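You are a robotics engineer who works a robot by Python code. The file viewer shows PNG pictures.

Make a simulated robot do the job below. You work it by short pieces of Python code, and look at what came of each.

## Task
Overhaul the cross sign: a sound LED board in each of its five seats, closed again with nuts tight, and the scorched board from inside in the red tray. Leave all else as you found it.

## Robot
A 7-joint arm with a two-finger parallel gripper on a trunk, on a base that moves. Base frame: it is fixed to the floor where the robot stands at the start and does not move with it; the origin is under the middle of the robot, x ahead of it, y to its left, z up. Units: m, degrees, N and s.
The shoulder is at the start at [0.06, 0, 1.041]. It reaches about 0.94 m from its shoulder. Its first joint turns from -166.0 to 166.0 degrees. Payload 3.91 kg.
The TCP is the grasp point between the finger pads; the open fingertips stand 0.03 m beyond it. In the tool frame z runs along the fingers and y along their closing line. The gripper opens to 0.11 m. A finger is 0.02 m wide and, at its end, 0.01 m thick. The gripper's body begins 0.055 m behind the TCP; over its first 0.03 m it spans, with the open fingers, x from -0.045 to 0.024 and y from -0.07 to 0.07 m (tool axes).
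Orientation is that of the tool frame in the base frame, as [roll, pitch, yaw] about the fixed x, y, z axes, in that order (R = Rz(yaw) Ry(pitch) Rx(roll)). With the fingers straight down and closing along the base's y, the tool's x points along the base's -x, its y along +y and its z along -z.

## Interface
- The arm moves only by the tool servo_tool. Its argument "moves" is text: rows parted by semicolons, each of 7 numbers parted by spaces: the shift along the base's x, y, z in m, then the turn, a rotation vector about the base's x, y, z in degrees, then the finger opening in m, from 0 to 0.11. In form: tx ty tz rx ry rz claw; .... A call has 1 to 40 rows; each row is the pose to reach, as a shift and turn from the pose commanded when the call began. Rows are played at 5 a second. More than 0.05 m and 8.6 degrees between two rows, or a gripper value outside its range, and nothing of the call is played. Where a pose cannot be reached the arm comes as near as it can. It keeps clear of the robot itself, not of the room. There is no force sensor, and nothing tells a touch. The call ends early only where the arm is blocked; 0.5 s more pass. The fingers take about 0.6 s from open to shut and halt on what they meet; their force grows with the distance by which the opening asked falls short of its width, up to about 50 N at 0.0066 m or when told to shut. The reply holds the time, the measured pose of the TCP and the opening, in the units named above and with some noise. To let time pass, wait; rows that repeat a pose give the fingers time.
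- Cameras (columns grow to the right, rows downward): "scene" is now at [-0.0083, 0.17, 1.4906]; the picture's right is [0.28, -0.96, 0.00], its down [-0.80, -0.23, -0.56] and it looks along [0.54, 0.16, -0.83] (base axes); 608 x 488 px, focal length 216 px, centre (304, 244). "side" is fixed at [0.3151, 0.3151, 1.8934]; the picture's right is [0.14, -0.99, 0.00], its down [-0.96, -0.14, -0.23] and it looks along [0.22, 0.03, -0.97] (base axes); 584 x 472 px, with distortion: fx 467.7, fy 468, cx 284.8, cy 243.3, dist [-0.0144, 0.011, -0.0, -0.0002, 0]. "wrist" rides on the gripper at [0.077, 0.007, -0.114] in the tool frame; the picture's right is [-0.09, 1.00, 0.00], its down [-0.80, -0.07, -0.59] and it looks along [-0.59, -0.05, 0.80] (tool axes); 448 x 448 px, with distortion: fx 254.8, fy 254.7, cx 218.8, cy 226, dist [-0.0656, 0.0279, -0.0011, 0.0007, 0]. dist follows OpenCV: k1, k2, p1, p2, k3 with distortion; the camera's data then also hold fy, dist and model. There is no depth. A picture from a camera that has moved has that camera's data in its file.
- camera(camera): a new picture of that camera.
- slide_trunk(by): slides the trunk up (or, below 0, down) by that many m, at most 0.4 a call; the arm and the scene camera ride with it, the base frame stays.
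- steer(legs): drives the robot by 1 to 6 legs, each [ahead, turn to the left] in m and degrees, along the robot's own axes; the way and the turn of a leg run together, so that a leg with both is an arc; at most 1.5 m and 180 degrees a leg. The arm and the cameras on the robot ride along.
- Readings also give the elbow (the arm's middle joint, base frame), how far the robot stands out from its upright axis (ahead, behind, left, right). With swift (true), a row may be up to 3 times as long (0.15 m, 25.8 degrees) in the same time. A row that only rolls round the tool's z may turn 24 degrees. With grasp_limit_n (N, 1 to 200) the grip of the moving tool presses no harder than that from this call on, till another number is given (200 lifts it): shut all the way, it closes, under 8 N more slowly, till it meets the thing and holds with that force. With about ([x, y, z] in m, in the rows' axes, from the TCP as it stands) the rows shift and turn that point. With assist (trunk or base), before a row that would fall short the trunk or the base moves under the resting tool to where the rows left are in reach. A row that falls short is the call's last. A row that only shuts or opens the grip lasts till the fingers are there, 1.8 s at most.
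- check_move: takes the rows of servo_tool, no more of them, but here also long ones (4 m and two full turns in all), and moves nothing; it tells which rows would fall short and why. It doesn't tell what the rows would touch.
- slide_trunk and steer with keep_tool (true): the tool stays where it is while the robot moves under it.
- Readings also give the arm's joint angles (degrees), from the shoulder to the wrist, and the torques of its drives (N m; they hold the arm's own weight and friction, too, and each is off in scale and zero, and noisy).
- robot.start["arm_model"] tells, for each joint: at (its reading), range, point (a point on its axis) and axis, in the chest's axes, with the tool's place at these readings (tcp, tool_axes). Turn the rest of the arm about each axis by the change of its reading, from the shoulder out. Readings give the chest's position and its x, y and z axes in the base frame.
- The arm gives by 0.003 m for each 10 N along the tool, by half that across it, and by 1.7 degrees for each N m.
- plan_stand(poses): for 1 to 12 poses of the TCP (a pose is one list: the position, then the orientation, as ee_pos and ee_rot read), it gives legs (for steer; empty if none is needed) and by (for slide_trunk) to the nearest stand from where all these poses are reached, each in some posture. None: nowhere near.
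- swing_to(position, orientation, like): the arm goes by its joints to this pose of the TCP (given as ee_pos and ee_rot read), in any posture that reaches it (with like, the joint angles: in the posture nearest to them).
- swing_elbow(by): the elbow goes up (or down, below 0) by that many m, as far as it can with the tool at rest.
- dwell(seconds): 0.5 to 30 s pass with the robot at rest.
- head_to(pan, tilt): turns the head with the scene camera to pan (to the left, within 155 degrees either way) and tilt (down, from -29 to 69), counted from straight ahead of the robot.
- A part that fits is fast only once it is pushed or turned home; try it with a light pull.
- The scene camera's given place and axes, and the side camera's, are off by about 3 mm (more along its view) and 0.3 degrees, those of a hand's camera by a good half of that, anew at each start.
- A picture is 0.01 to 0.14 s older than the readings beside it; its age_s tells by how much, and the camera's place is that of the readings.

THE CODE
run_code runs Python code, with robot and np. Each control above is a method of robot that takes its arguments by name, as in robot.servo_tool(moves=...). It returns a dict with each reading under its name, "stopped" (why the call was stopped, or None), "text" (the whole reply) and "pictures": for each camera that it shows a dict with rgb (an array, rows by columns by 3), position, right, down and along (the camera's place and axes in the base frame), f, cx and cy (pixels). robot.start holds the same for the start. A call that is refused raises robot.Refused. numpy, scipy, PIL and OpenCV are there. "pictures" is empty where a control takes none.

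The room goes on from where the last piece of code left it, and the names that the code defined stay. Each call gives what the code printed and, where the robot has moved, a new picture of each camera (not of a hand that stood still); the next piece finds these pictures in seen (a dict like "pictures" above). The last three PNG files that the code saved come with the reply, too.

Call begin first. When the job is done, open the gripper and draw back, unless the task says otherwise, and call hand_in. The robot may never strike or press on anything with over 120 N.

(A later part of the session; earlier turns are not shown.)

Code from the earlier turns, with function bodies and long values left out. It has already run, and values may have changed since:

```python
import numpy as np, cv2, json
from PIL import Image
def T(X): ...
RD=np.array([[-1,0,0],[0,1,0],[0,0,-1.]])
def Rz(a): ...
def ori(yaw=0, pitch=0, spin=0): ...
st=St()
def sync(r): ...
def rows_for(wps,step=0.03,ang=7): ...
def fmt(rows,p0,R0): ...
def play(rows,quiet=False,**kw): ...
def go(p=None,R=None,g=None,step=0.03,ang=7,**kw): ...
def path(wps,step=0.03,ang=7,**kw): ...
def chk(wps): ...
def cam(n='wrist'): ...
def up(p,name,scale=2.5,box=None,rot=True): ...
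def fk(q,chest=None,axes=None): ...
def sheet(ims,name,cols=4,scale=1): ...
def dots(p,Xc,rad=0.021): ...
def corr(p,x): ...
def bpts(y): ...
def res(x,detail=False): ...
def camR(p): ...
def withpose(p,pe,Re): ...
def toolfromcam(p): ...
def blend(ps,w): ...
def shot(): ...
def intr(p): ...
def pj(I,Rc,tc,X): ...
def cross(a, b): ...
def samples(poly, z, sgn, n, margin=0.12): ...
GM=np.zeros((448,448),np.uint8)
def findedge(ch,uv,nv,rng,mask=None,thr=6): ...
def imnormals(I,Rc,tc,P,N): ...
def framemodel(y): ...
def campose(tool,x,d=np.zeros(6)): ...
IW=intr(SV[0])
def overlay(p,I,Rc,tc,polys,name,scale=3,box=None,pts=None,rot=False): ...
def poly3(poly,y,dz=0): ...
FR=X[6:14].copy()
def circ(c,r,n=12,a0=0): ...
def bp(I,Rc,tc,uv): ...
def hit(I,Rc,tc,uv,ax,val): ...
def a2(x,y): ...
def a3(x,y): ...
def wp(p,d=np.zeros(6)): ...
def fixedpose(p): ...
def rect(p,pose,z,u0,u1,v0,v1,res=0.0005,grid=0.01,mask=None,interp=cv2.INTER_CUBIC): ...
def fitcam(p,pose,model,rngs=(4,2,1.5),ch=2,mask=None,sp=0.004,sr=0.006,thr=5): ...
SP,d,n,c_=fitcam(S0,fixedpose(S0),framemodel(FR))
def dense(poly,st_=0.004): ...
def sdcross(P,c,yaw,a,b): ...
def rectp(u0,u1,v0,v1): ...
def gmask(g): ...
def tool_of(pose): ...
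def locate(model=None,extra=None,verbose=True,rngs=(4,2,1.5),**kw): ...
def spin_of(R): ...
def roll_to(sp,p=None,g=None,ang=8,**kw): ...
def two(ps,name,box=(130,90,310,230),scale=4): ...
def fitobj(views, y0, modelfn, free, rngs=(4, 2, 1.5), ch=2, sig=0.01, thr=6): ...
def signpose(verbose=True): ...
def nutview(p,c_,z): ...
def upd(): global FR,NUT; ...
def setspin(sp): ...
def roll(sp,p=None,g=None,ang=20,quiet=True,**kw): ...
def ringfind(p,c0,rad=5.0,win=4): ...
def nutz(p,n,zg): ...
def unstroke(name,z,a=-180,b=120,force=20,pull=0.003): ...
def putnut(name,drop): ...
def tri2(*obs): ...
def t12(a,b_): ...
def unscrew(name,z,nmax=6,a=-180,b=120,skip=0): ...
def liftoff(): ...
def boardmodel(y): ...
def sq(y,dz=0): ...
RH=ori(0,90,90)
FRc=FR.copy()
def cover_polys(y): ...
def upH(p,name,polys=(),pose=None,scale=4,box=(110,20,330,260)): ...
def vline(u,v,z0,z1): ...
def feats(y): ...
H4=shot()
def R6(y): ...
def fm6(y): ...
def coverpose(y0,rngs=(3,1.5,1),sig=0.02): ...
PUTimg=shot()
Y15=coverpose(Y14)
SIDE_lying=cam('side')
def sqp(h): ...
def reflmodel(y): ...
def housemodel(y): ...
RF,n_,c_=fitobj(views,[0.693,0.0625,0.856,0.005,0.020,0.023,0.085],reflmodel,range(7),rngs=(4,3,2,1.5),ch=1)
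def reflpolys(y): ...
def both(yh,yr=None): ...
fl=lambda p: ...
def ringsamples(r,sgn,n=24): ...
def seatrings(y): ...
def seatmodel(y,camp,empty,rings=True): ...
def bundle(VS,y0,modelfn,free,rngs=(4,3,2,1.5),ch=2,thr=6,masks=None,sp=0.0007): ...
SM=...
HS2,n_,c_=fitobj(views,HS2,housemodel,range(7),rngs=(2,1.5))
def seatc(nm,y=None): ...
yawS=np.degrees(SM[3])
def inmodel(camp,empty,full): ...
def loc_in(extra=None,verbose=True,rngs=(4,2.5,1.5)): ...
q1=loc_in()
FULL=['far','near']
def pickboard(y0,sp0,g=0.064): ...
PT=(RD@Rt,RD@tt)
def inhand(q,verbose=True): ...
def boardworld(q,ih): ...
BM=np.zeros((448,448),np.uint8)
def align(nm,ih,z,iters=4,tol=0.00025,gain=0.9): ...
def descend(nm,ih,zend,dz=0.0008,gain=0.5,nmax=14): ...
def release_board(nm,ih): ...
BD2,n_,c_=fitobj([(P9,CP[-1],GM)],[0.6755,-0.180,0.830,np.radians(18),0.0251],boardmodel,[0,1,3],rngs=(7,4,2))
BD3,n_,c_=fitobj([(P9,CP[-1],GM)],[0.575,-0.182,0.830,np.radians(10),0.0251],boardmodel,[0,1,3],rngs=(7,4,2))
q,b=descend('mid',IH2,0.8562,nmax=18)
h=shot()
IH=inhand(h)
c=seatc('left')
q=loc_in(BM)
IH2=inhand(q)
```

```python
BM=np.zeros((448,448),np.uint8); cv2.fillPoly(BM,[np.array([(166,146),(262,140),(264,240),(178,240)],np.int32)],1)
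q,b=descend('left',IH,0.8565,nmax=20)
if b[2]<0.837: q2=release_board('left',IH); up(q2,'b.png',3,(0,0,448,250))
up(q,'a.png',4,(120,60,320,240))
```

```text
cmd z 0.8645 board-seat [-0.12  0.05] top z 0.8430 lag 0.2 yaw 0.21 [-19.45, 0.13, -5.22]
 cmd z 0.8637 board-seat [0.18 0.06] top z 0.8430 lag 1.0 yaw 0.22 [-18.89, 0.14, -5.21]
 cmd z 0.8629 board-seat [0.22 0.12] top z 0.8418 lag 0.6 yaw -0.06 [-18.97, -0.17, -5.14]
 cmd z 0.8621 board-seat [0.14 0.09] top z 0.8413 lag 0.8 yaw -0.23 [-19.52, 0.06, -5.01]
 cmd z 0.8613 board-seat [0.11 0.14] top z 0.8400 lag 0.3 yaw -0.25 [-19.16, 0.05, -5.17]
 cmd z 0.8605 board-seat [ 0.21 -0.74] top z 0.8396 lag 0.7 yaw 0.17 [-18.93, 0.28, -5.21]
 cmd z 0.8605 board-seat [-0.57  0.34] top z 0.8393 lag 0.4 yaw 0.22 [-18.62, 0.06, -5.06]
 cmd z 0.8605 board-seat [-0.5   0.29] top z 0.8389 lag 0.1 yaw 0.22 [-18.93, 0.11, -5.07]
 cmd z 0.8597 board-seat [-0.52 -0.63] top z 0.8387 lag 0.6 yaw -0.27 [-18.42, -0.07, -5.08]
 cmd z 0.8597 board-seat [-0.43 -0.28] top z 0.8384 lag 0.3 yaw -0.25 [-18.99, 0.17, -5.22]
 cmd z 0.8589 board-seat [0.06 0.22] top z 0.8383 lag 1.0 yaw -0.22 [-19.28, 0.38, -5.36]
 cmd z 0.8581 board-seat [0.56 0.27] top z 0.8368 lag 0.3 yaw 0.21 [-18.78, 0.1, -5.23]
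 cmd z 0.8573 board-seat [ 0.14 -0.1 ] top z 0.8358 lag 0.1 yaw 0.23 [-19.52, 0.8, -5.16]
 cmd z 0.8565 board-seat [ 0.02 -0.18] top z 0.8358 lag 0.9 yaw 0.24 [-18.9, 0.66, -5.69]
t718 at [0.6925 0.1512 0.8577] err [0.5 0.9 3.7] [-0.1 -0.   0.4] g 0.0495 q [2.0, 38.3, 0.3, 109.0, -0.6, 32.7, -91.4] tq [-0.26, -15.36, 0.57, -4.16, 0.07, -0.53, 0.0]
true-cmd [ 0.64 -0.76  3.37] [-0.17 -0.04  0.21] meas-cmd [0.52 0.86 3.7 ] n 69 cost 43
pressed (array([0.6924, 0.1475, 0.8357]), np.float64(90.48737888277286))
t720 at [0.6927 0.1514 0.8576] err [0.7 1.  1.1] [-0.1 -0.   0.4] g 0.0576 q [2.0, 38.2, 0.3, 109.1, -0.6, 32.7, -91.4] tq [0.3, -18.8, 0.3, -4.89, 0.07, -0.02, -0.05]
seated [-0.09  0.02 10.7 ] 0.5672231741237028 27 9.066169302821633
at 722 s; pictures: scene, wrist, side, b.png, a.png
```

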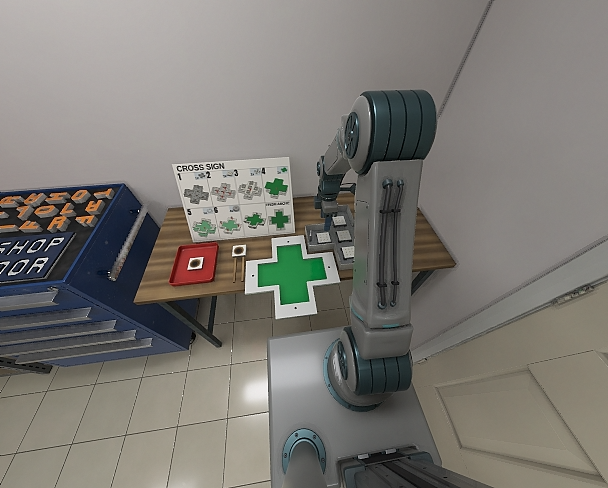

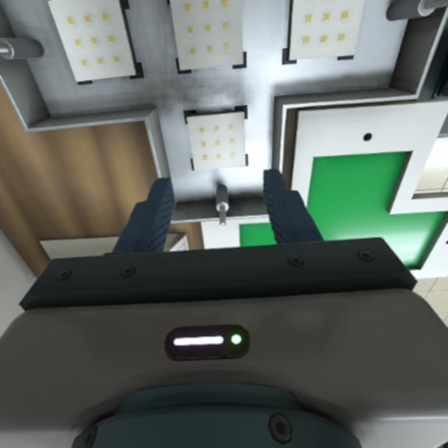

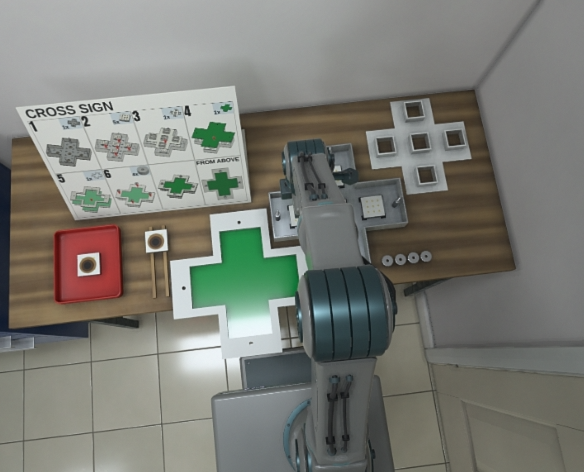

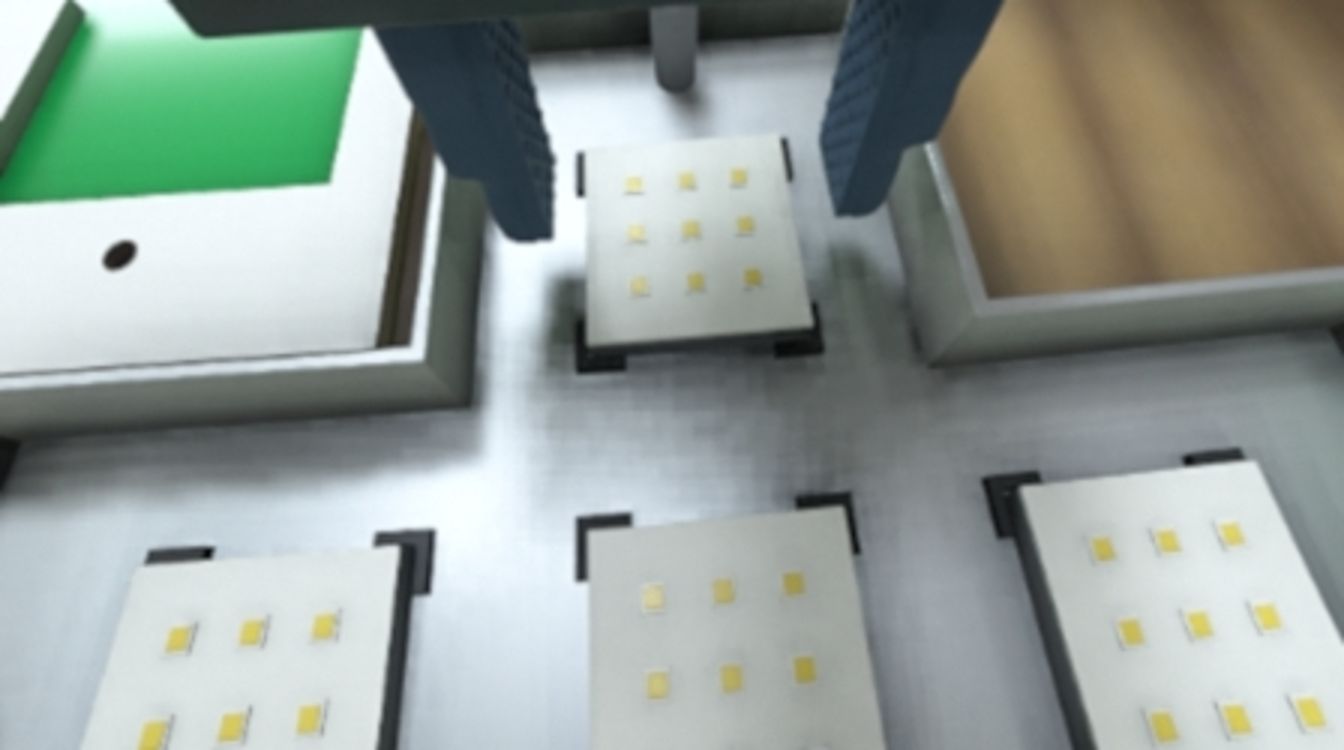

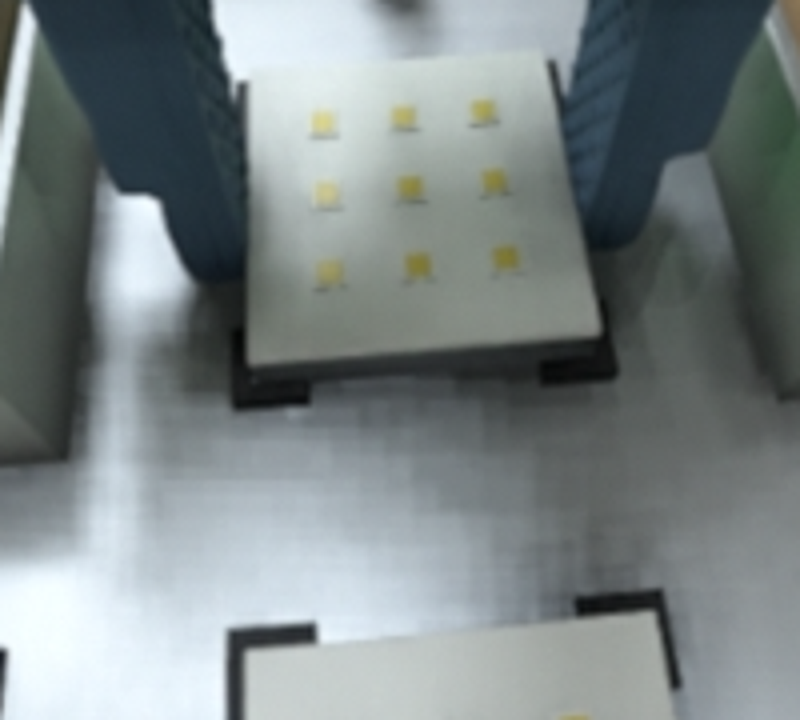

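```python
roll(0,(0.71,0.063,1.02),g=0.11); K1=loc_in()
go((0.69,0.063,0.935),ori(0,28)); K2=loc_in()
go((0.72,0.063,0.96),ori(0,0)); K3=loc_in()
for nm in FULL:
    c=seatc(nm); y,n_,c_=fitobj([(k,k['pose'],GM) for k in (K1,K2,K3)],[c[0],c[1],0.836,SM[3],0.025],boardmodel,[0,1,2,3],rngs=(3,1.5),ch=0); print(nm,np.round((y[:3]-c)*1000,2),round(np.degrees(y[3]),2),n_,round(c_))
up(K1,'a.png',3,(0,0,448,250)); up(K2,'b.png',3,(0,0,448,250))
go((0.842,-0.165,0.95),g=0.06); go((0.842,-0.1645,0.89),step=0.015); q=shot()
RF2,n_,c_=fitobj([(q,wp(q),gmask(0.06))],[0.8425,-0.164,0.8415,0,*RF[4:]],reflmodel,[0,1,2,3],rngs=(4,2,1.5),ch=1); print(RF2*1000,n_,c_,(q['tool'][0]-st.p)*1000)
overlay(q,IW,*wp(q),reflpolys(RF2),'c.png',3,(0,0,448,250),rot=True);
```

```text
true-cmd [ 0.99 -1.31 -0.11] [0.06 0.03 0.02] meas-cmd [-0.11 -0.4   0.2 ] n 271 cost 140
t726 at [0.69   0.0629 0.9356] err [-0.  -0.1  0.6] [-0.1 -0.1  0.1] g 0.11 q [22.9, 23.6, 9.3, 125.5, 38.5, 5.1, -52.5] tq [0.41, -15.38, 0.77, -5.4, -0.02, -0.28, 0.06]
true-cmd [-0.59 -2.16  0.26] [-0.03  0.01 -0.06] meas-cmd [-0.02 -0.14  0.6 ] n 220 cost 109
t728 at [0.72   0.0622 0.9606] err [ 0.  -0.8  0.6] [-0.1  0.1  0.1] g 0.11 q [-7.1, 34.3, -25.3, 98.6, 18.0, 51.3, -25.4] tq [0.27, -18.88, -2.23, -5.89, 0.14, -0.08, -0.04]
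true-cmd [ 0.77 -1.01  0.17] [-0.04  0.07  0.09] meas-cmd [ 0.02 -0.84  0.6 ] n 237 cost 112
far [-0.22 -0.09 11.53] 0.3 108 12
near [-0.63  0.28  9.59] 0.17 28 10
right [ 0.   -0.16 11.33] 0.32 108 15
mid [ 0.13 -0.04 10.92] 0.38 107 24
left [ 0.19  0.16 11.17] 0.54 104 40
t730 at [ 0.843  -0.1667  0.9522] err [ 1.  -1.7  2.2] [-0.1  0.1  0.2] g 0.0771 q [22.0, 67.9, -21.3, 32.4, 19.9, 81.8, -33.2] tq [0.18, -26.87, -1.89, -6.46, -0.08, -0.07, 0.02]
t732 at [ 0.8424 -0.1641  0.8911] err [0.4 0.4 1.1] [-0.   0.1  0.2] g 0.0619 q [21.5, 70.4, -20.4, 37.4, 20.0, 74.5, -33.9] tq [0.17, -27.12, -2.17, -7.19, 0.01, 0.09, 0.04]
[ 842.0629 -163.6761  840.3175   -1.73     19.7136   22.9935   85.6344] 115 29.6192098546239 [ 1.0318 -0.217   0.4467]
at 732 s; pictures: scene, wrist, side, a.png, b.png, c.png
```

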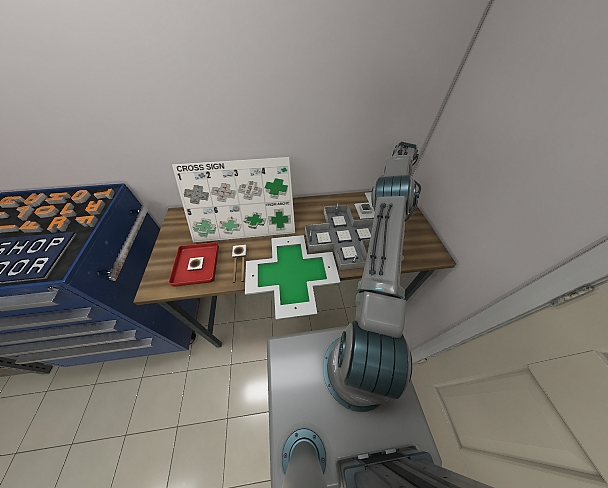

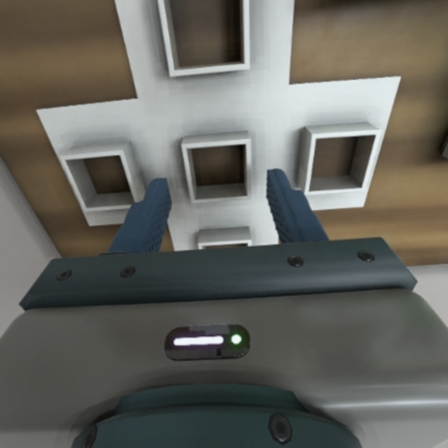

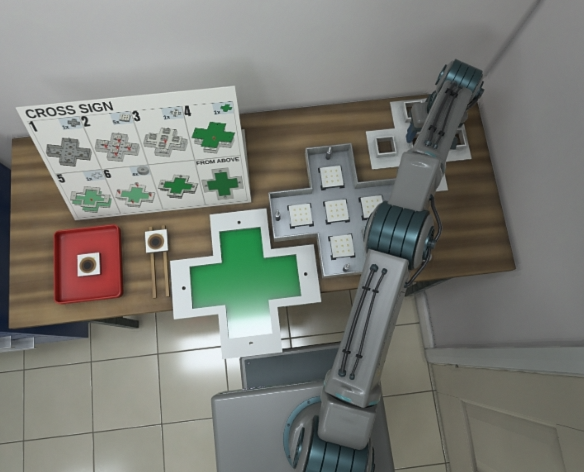

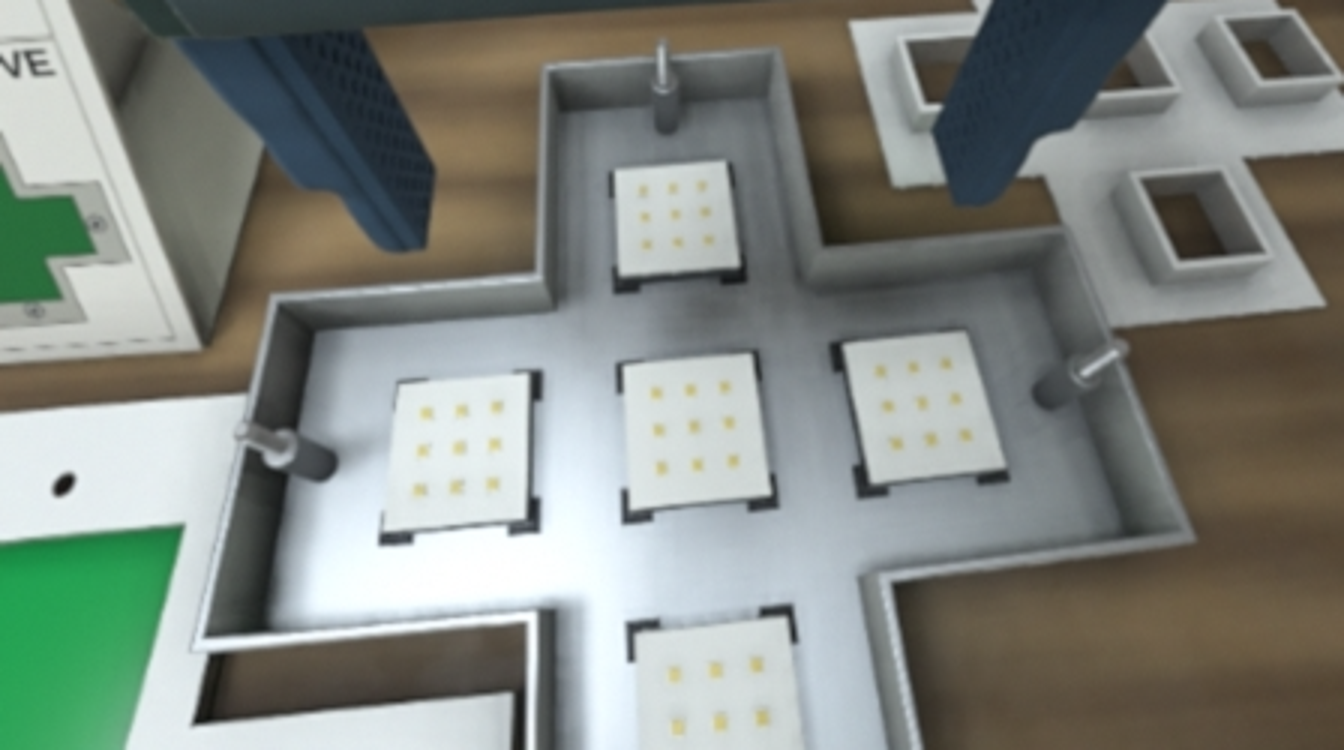

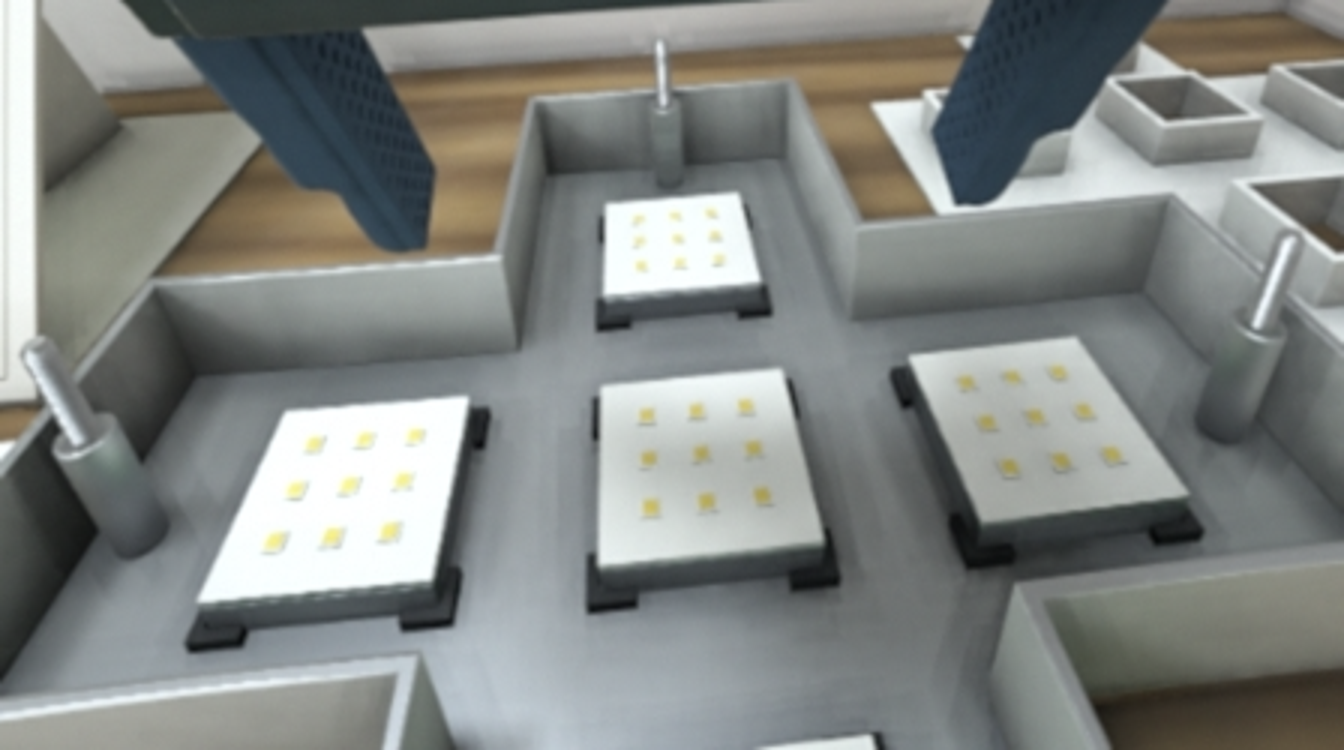

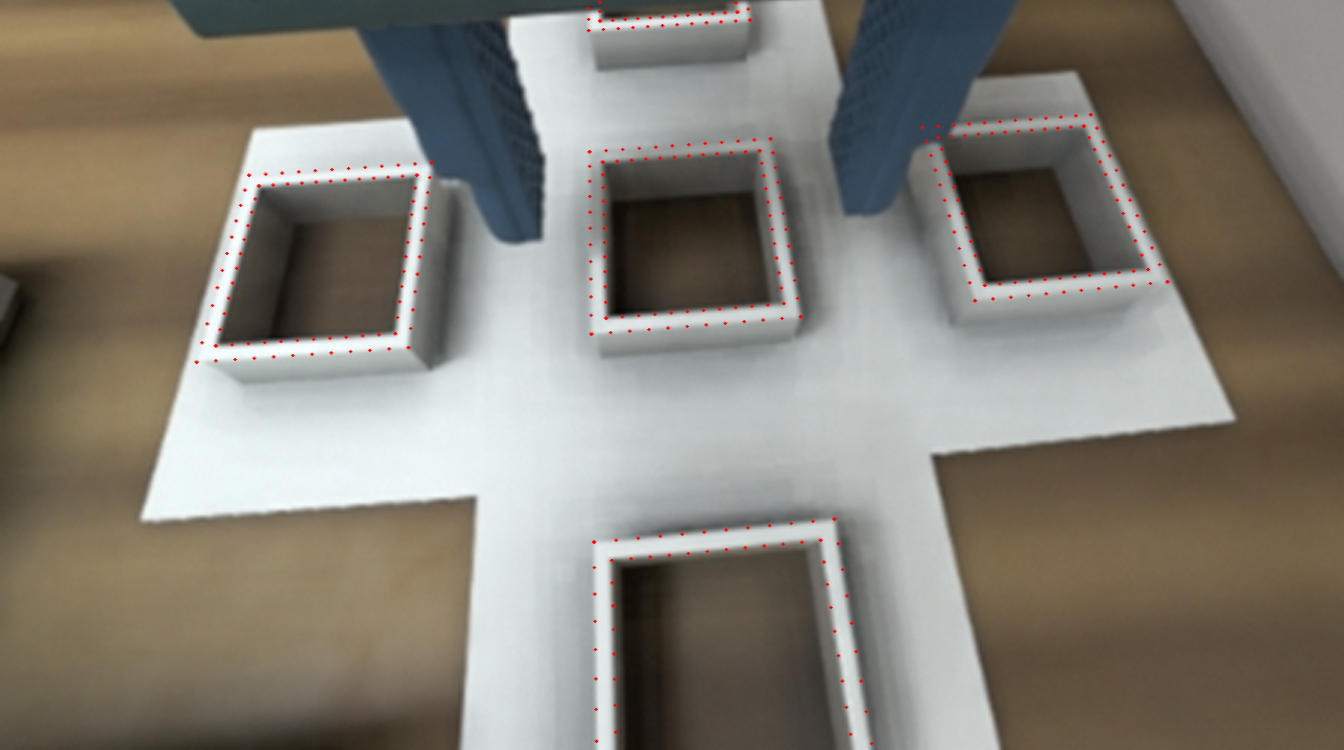

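```python
def platemodel(y):
    P,N=samples(cross(y[4],y[5]),0,1,9); R=Rz(np.degrees(y[3])); return P@R.T+y[:3],N@R.T
PL,n_,c_=fitobj([(q,wp(q),gmask(0.06))],[*RF2[:2],0.8215,RF2[3],0.050,0.1235],platemodel,[0,1,3,4,5],rngs=(4,2,1.5)); print(PL*1000,n_,c_)
go((0.8413,-0.1636,0.8575),Rz(-0.15)@RD,step=0.008); go(g=0,grasp_limit_n=20)
go(st.p+[0,0,0.02],step=0.005,quiet=True); go((st.p[0],st.p[1],0.96),step=0.015,quiet=True); h=shot()
RIH,n_,c_=fitobj([(h,PT,gmask(0.046))],[0,0,-0.017,0,*RF[4:]],reflmodel,[0,1,2,3],rngs=(4,2,1.5),ch=1); print('refl in hand',RIH*1000,np.degrees(RIH[3]),n_,c_)
PIH,n_,c_=fitobj([(h,PT,gmask(0.046))],[RIH[0],RIH[1],RIH[2]-0.019,RIH[3],*PL[4:]],platemodel,[0,1,2,3],rngs=(4,2,1.5)); print('plate in hand',PIH*1000,np.degrees(PIH[3]),n_,c_)
RM=np.zeros((448,448),np.uint8)
pp=poly3(cross(PIH[4]+0.003,PIH[5]+0.003),PIH); cv2.fillPoly(RM,[pj(IW,*PT,dense(pp)).astype(np.int32)],1)
for pl in reflpolys(RIH): cv2.fillPoly(RM,[pj(IW,*PT,dense(pl)).astype(np.int32)],1)
RM=cv2.dilate(RM,np.ones((3,3),np.uint8))
hc=(HS2[:2]+SM[:2])/2
go((hc[0],hc[1],0.96),Rz(yawS)@RD,step=0.02); go((hc[0],hc[1],0.925),step=0.01)
def refl_err():
    q=locate(housemodel(HS2),extra=RM,verbose=False,rngs=(4,2.5,1.5)); b,yw=boardworld(q,RIH); e=b[:2]-hc; ey=yw-yawS
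    print('cmd z %.4f'%st.p[2],'refl-housing',np.round(e*1000,2),'yaw %.2f'%ey,'collar z %.4f'%b[2],'true-cmd',np.round((q['true'][0]-st.p)*1000,1),'meas',np.round((q['ee'][0]-st.p)*1000,1),st.last['joint torques'][1:4]); return q,e,ey,b
q,e,ey,b=refl_err(); overlay(q,IW,*q['pose'],[poly3(cross(HS2[4],HS2[5]),HS2)],'a.png',3,(0,0,448,250),rot=True);
```

```text
[ 841.5989 -163.68    821.5      -2.1265   50.067   122.8237] 53 8.070067163858488
t734 at [ 0.8418 -0.1639  0.8575] err [ 0.5 -0.3  0. ] [-0.   0.1  0.3] g 0.0602 q [21.4, 72.4, -19.8, 38.8, 20.1, 71.2, -34.1] tq [-0.42, -27.94, -1.96, -6.65, 0.04, -0.09, -0.02]
t735 at [ 0.8422 -0.164   0.8574] err [ 0.9 -0.4 -0.1] [ 0.1  0.1 -0.1] g 0.0457 q [21.4, 72.5, -19.9, 38.5, 20.1, 71.3, -33.7] tq [-0.13, -27.53, -2.14, -6.68, 0.0, -0.02, 0.02]
refl in hand [ -0.615    0.3154 -16.8123   3.2981  19.7136  22.9935  85.6344] 0.18896757781321744 106 39.59960006611712
plate in hand [ -1.1525   0.311  -35.7983   2.5422  50.067  122.8237] 0.14565712898312624 47 9.5373268108537
t741 at [0.6945 0.0611 0.9589] err [ 1.8 -1.3 -1.1] [-0. -0.  0.] g 0.0457 q [-7.5, 31.0, -25.6, 104.3, 17.3, 48.5, -26.3] tq [0.19, -17.72, -2.13, -6.44, 0.13, 0.08, -0.04]
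t742 at [0.693  0.0633 0.9241] err [ 0.3  0.9 -0.9] [-0. -0.  0.] g 0.0457 q [-6.2, 34.1, -23.8, 105.9, 19.1, 44.0, -27.6] tq [-0.63, -19.04, -2.64, -5.7, -0.04, -0.04, 0.04]
cmd z 0.9250 refl-housing [0.32 0.3 ] yaw 0.23 collar z 0.9074 true-cmd [ 0.9  0.  -0.8] meas [ 0.3  0.9 -0.9] [-19.04, -2.64, -5.7]
at 742 s; pictures: scene, wrist, side, a.png
```

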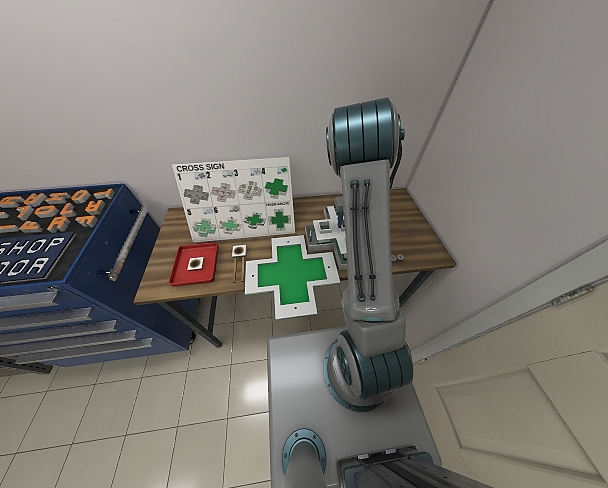

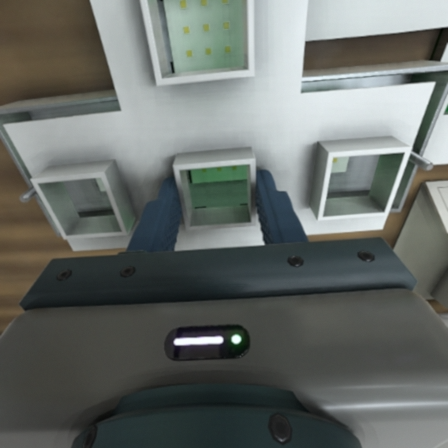

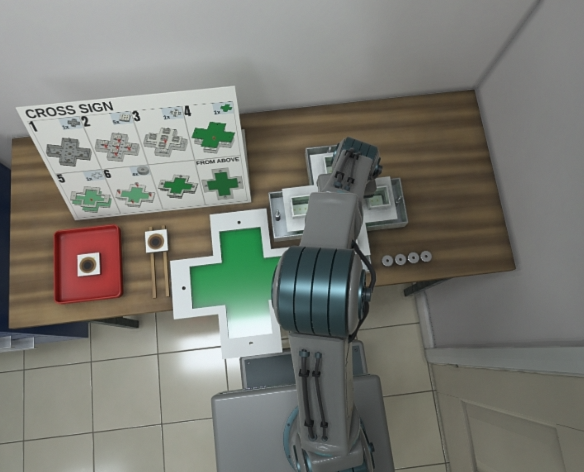

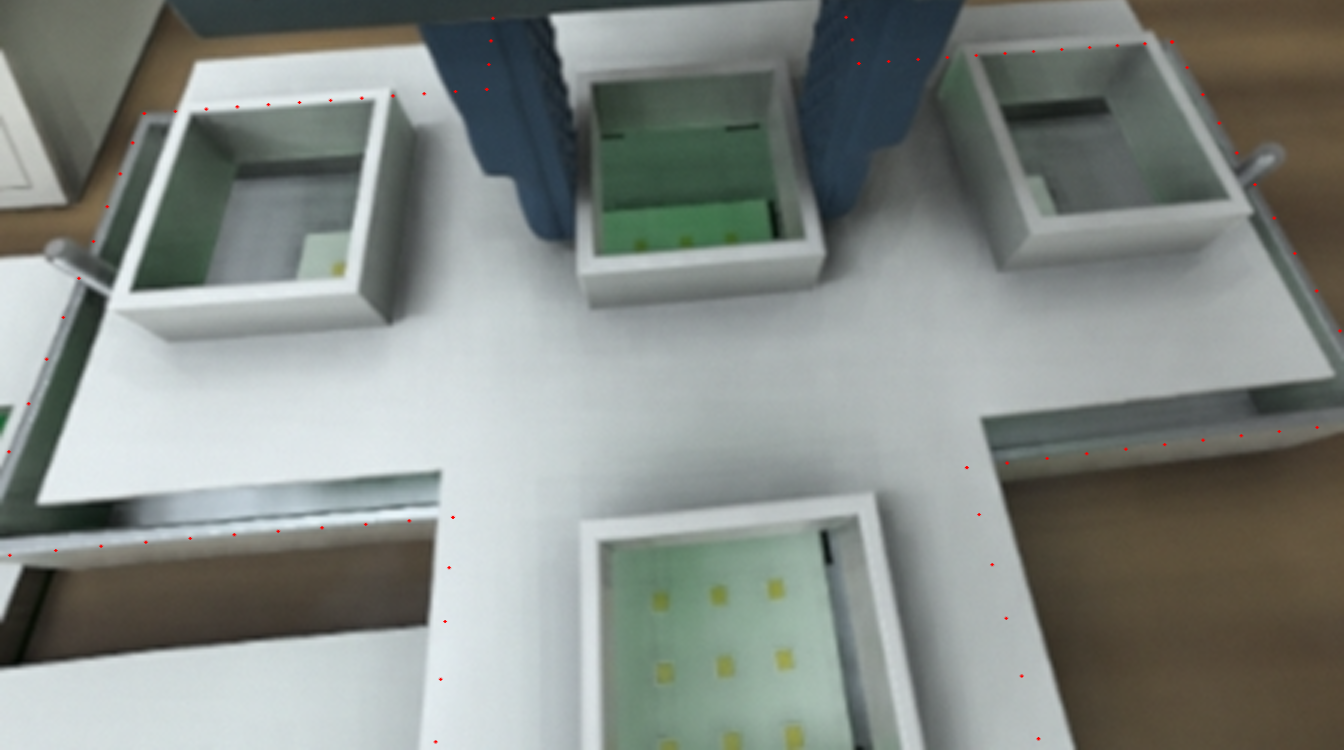

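```python
ims=[]
for z in (0.905,0.901,0.897,0.893,0.885,0.878,0.8755):
    go((st.p[0]-0.5*e[0],st.p[1]-0.5*e[1],z),Rz(-0.5*ey)@st.R,step=0.003,quiet=True); q,e,ey,b=refl_err(); ims.append(q)
    if q['true'][0][2]-st.p[2]>0.002 and q['ee'][0][2]-st.p[2]>0.0015: print('caught'); break
sheet([fl(p) for p in (ims[1],ims[min(3,len(ims)-1)],ims[-1],q1)],'a.png',2,2)
```

```text
cmd z 0.9050 refl-housing [-0.22 -1.48] yaw 0.03 collar z 0.8886 true-cmd [ 0.6 -1.7  0.4] meas [ 0.4 -1.3 -0.3] [-18.66, -2.26, -5.38]
cmd z 0.9010 refl-housing [ 0.12 -0.24] yaw 0.08 collar z 0.8848 true-cmd [ 0.8 -1.1  0.6] meas [1.6 1.1 1.3] [-18.99, -2.61, -5.43]
cmd z 0.8970 refl-housing [ 0.2  -0.35] yaw 0.07 collar z 0.8806 true-cmd [ 0.9 -1.4  0.4] meas [ 1.3 -1.1 -0.9] [-19.09, -2.36, -5.49]
cmd z 0.8930 refl-housing [ 0.42 -0.11] yaw 0.11 collar z 0.8771 true-cmd [ 1.3 -1.3  0.9] meas [ 0.6 -0.8 -0.1] [-19.13, -2.3, -5.39]
cmd z 0.8850 refl-housing [ 0.35 -0.72] yaw 0.09 collar z 0.8686 true-cmd [ 1.4 -2.   0.5] meas [-0.2 -2.3  0.9] [-19.2, -2.3, -5.21]
cmd z 0.8780 refl-housing [-0.85  0.04] yaw 0.17 collar z 0.8618 true-cmd [ 0.4 -1.6  0.6] meas [-0.3 -0.8  1.7] [-19.26, -2.15, -5.18]
cmd z 0.8755 refl-housing [-0.24 -0.06] yaw -0.26 collar z 0.8591 true-cmd [ 0.6 -1.7  0.4] meas [ 1.5 -0.5  0.7] [-19.45, -2.37, -5.24]
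at 748 s; pictures: scene, wrist, side, a.png
```

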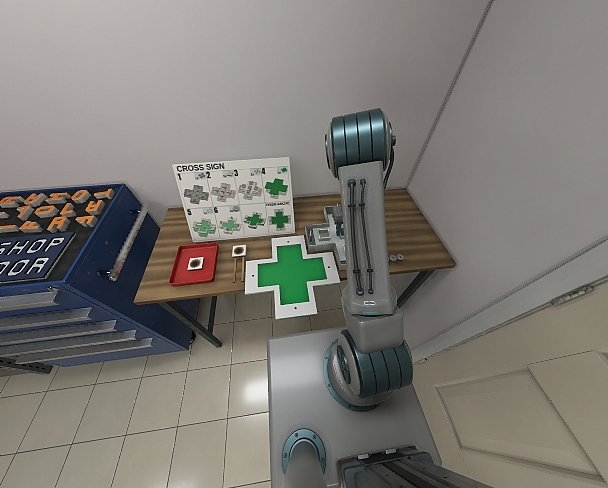

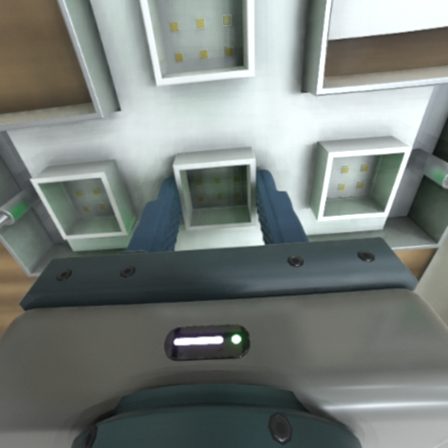

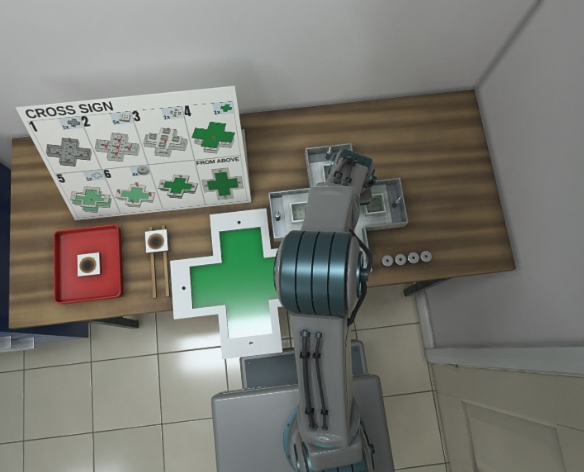

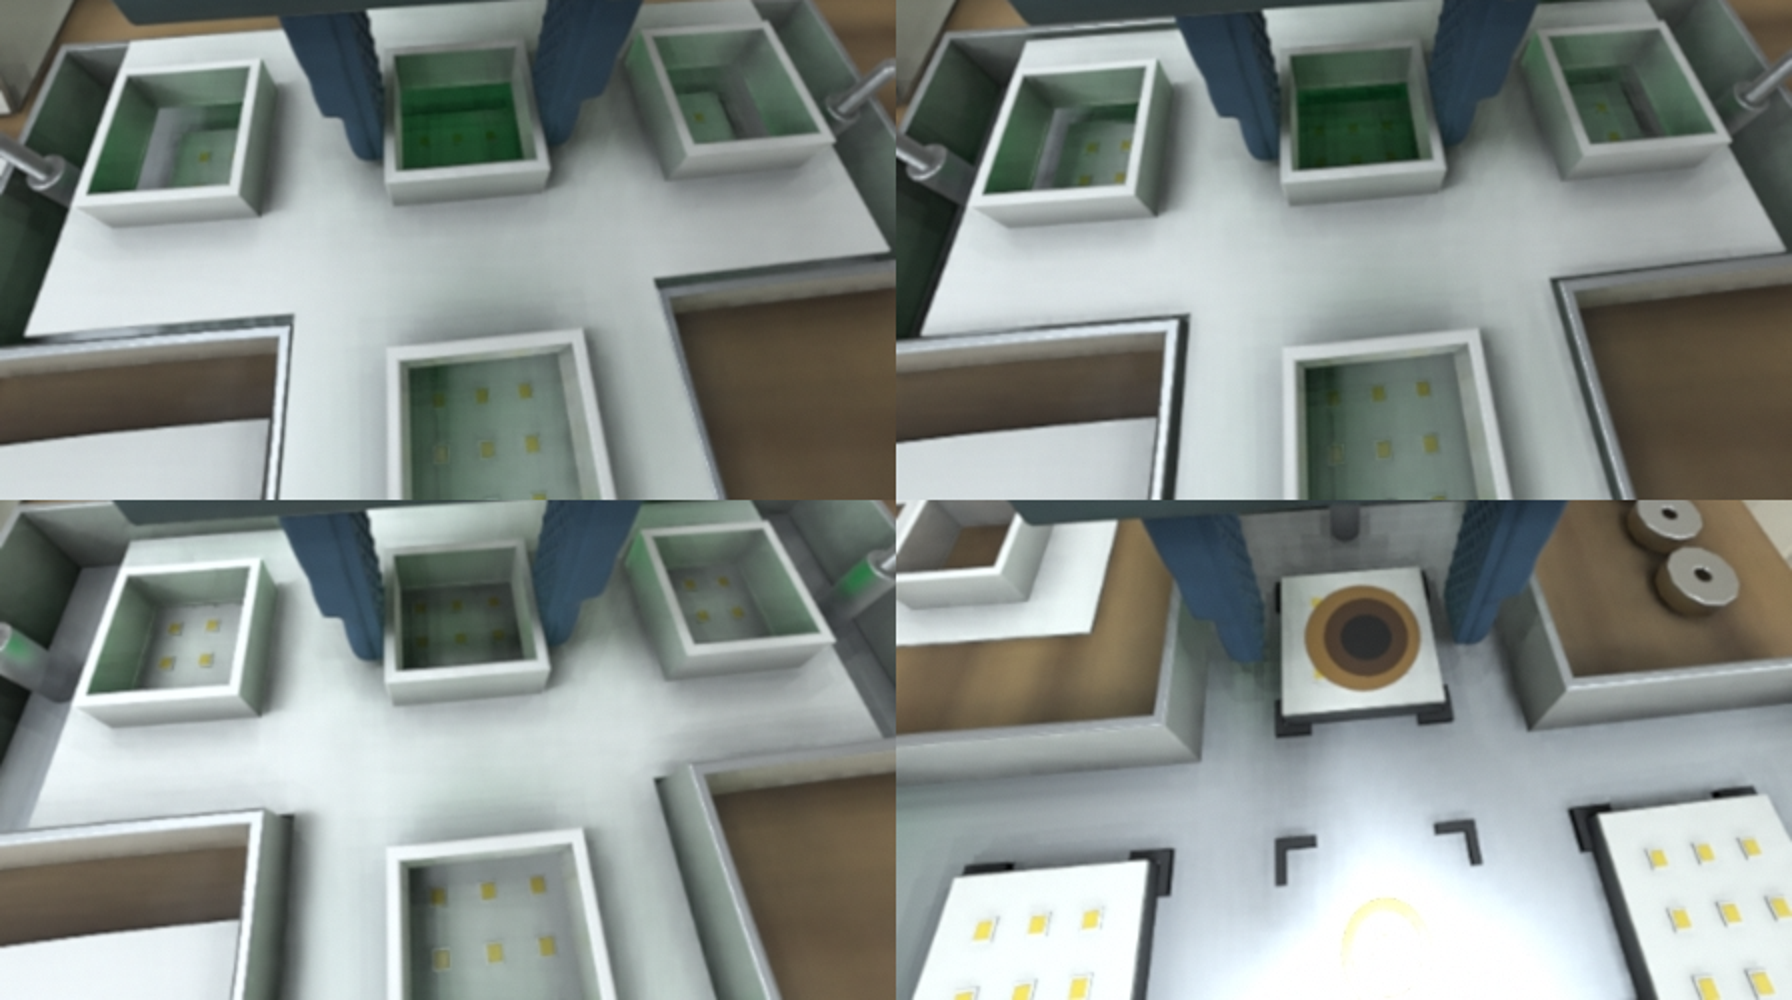

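```python
go((st.p[0],st.p[1],0.8738),Rz(0.15)@st.R,step=0.001); q,e,ey,b=refl_err()
go(g=0.06); go(st.p+[0,0,0.04],step=0.008,quiet=True)
LV=[]
for sp,pos,pit in [(0,(0.735,0.063,0.96),0),(0,(0.70,0.063,1.03),8),(0,(0.70,0.063,0.935),28)]:
    go(pos,ori(0,pit,sp),g=0.11,quiet=True); LV.append(locate(housemodel(HS2)))
RF3,n_,c_=fitobj([(p,p['pose'],GM) for p in LV],RF,reflmodel,[0,1,2,3],rngs=(3,2,1.5),ch=1); print(RF3*1000,RF*1000,n_,c_)
up(LV[0],'a.png',3,(0,0,448,250)); up(LV[2],'b.png',3,(0,0,448,250))
go((0.64,0.16,1.10),RD); st.sp=0
```

```text
t749 at [0.6926 0.0636 0.8746] err [ 0.1 -0.1  0.8] [ 0.1  0.1 -0.2] g 0.0457 q [-4.1, 39.2, -20.9, 106.9, 21.7, 37.9, -29.2] tq [-0.04, -18.46, -2.25, -5.45, 0.12, -0.2, -0.02]
cmd z 0.8738 refl-housing [-0.38  0.06] yaw -0.24 collar z 0.8575 true-cmd [ 0.4 -1.5  0.5] meas [ 0.1 -0.1  0.8] [-18.46, -2.25, -5.45]
t750 at [0.6937 0.0634 0.8742] err [ 1.3 -0.3  0.4] [-0.   0.1  0.3] g 0.0598 q [-4.0, 39.2, -20.8, 106.8, 21.5, 38.0, -29.6] tq [-0.33, -19.41, -2.47, -4.77, 0.03, -0.1, 0.01]
true-cmd [ 0.93 -1.02 -0.29] [-0.09  0.14 -0.12] meas-cmd [ 2.18 -0.57  0.7 ] n 84 cost 53
true-cmd [ 1.09 -1.53  0.34] [ 0.07 -0.02  0.03] meas-cmd [ 0.76 -0.85 -0.4 ] n 120 cost 100
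true-cmd [1.69 0.56 0.09] [-0.14 -0.09 -0.09] meas-cmd [0.9  0.04 0.8 ] n 71 cost 58
[692.7932  62.7785 857.59    -2.693   19.7136  22.9935  85.6344] [692.5799  62.1549 858.2685   6.2697  19.7136  22.9935  85.6344] 436 218.3973697664037
t757 at [0.6416 0.1587 1.1015] err [ 1.6 -1.3  1.5] [-0.1 -0.1 -0. ] g 0.1097 q [-26.6, 11.6, -31.3, 106.3, 6.8, 63.8, -6.8] tq [0.07, -11.42, -1.15, -6.91, 0.1, -0.08, -0.04]
at 757 s; pictures: scene, wrist, side, a.png, b.png
```

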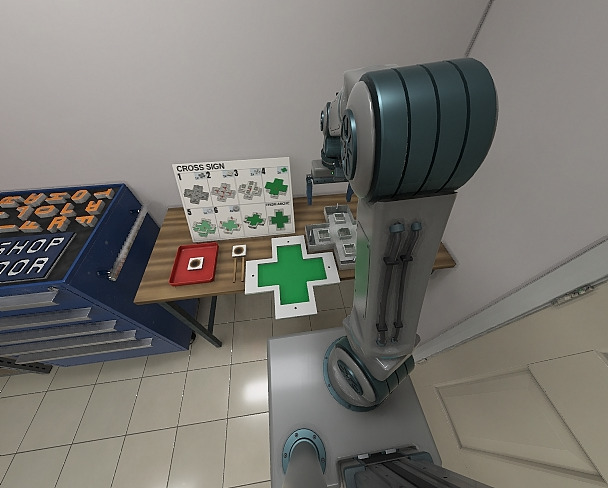

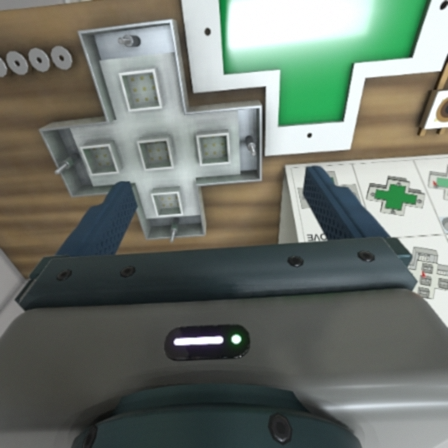

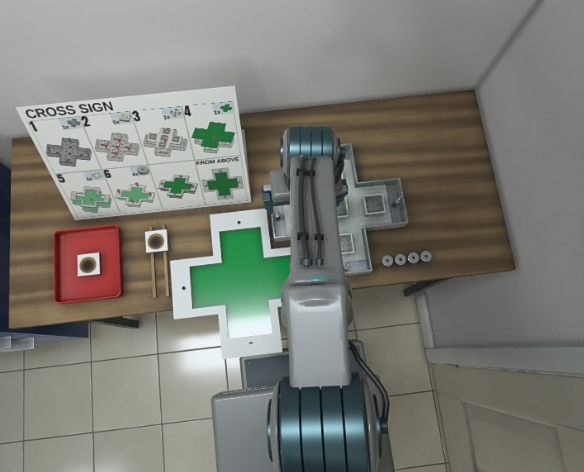

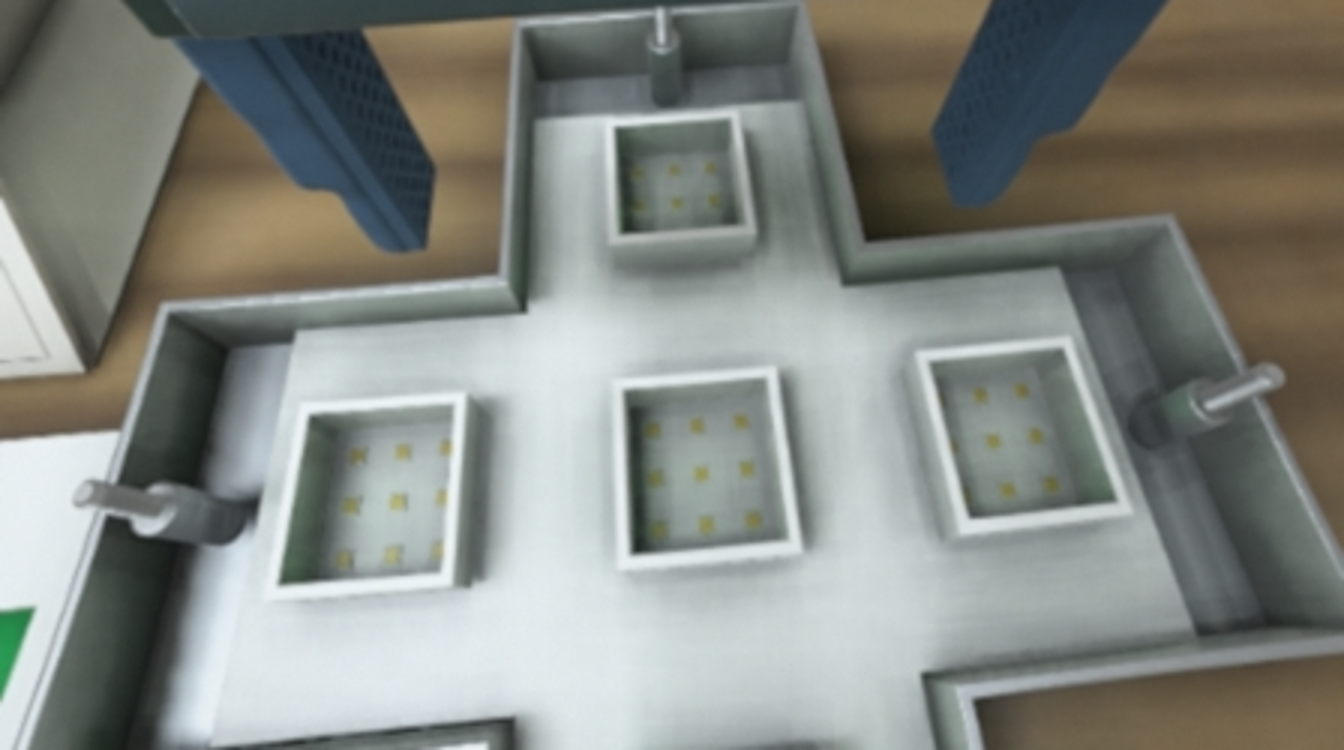

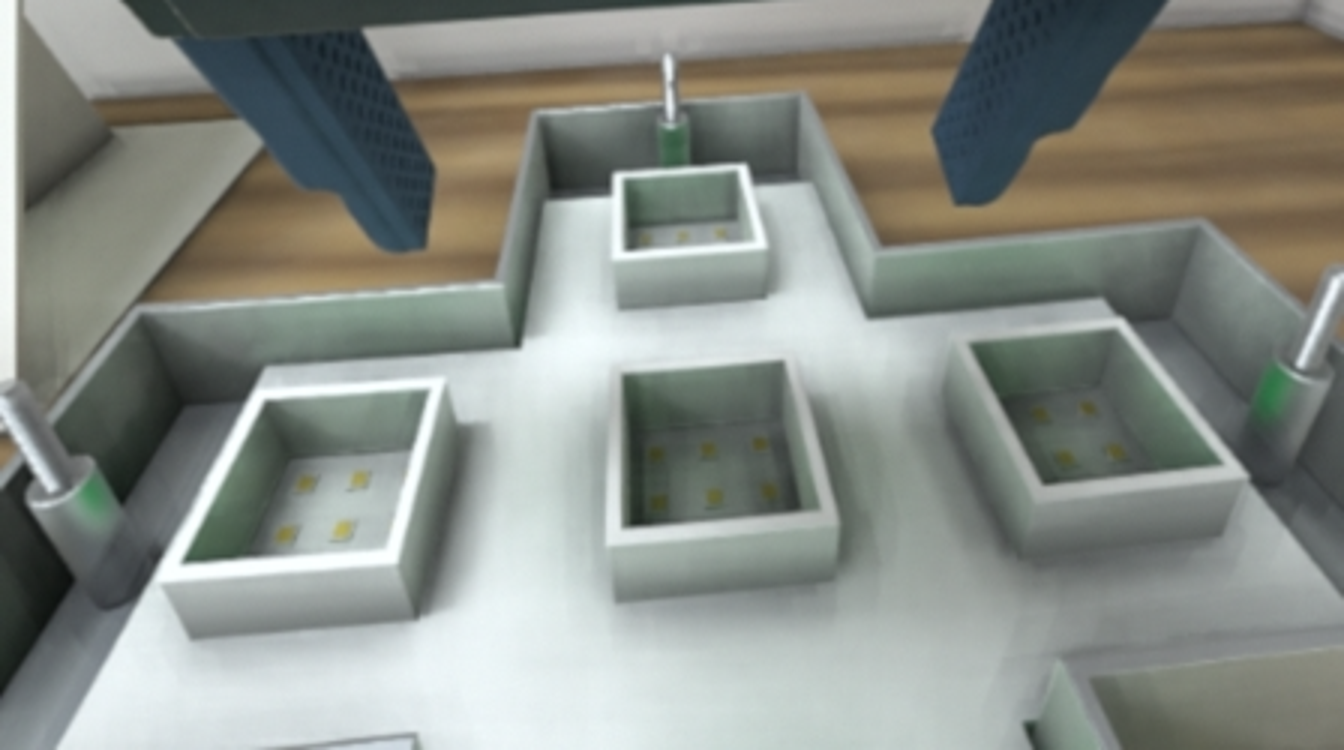

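```python
r=robot.steer(legs=[[-0.346,0]]); r=robot.slide_trunk(by=-0.10); sync(r); print(r['stopped'],st.p,T([*r['robot x, y, heading'][:2],0]),r['robot x, y, heading'])
robot.head_to(pan=0,tilt=38)
now=cam('side')
for nm,p in (('then',SIDE_lying),('now',now)):
    h_,n_,c_=fitobj([(p,SP,None)],HS2,housemodel,[0,1,3],rngs=(2,1.5,1)); 
    y_,n2,c2=fitobj([(p,SP,None)],np.r_[Y15[:2],0.831,Y15[3:8]],framemodel,[0,1,3],rngs=(2,1.5,1)); print(nm,h_[[0,1,3]]*1000,n_,round(c_),y_[[0,1,3]]*1000,n2,round(c2))
wps=[((0.38,0.17,1.0),ori(0,20,20),0.05),((0.42,0.25,1.0),ori(0,60,60),0.04),((0.333,0.3614,0.95),RH,0.03),((0.333,0.3614,0.8265),RH,0.03)]
chk(wps)
```

```text
None [0.3053 0.1591 1.0017] [-0.1926  0.1587  0.    ] [-0.2271, 0.1034, 15.8]
then [692.2645  62.5313   3.7026] 129 122 [552.3194 293.313    2.3157] 134 21
now [692.416   62.5194   4.2444] 128 121 [552.3192 293.3151   2.2513] 135 21
every row is in reach
at 762 s; pictures: scene, wrist, side
```

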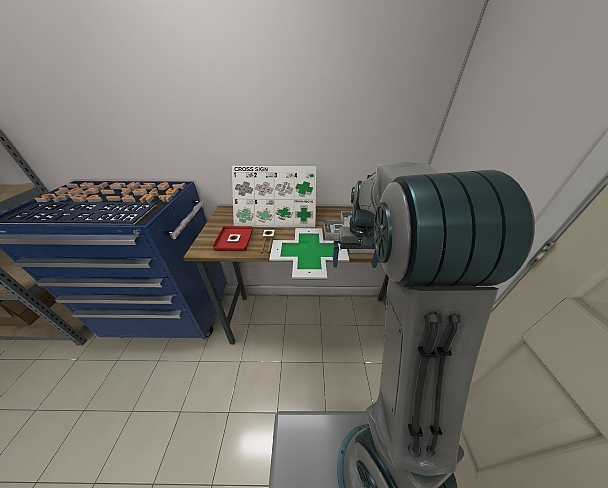

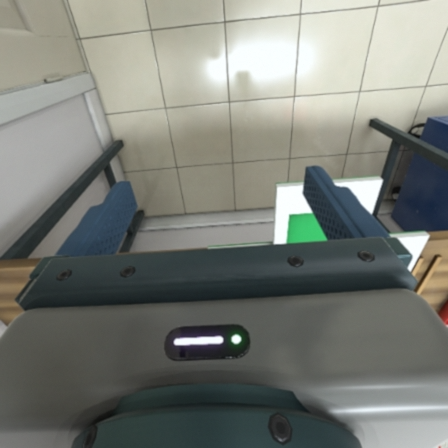

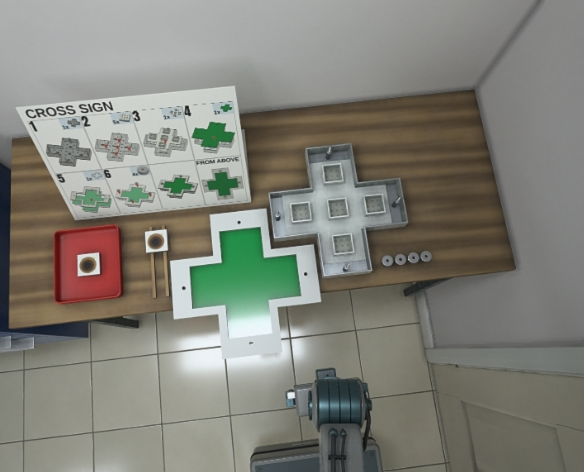

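```python
path(wps); a=shot()
go((0.408,0.3614,0.8262),step=0.008); b_=shot(); print(b_['tool'][0],PUTimg['tool'][0],H4['tool'][0]-FRc[:3])
YL=np.r_[0.5523,0.2933,0.831,0.0023,FR[4:8]]
print(b_['tool'][0]-YL[:3])
sheet([upH(h,None,scale=4,box=(170,60,280,260)) for h in (H4,b_)],'a.png',1)
Image.fromarray(rect(cam('side'),SP,0.845,0.42-0.141,0.66-0.141,-0.03+0.231,0.26+0.231,0.0003,0.02)).save('b.png')
```

```text
t768 at [0.3329 0.3601 0.8263] err [-0.1 -1.3 -0.2] [ 0.1 -0.  -0. ] g 0.0298 q [-100.4, 96.9, -67.7, 134.1, 35.1, -37.7, -17.7] tq [0.1, -15.1, -9.87, 2.68, 0.67, -0.42, -0.04]
t770 at [0.4071 0.3595 0.8253] err [-0.9 -1.9 -0.9] [-0.  -0.  -0.1] g 0.0298 q [-89.3, 97.0, -71.3, 123.7, 31.5, -38.1, -18.6] tq [0.5, -16.65, -10.6, 1.58, 0.65, -0.47, -0.02]
[0.4066 0.3607 0.8261] [0.4069 0.3617 0.8275] [-0.1453  0.066  -0.0061]
[-0.1457  0.0674 -0.0049]
at 770 s; pictures: scene, wrist, side, a.png, b.png
```

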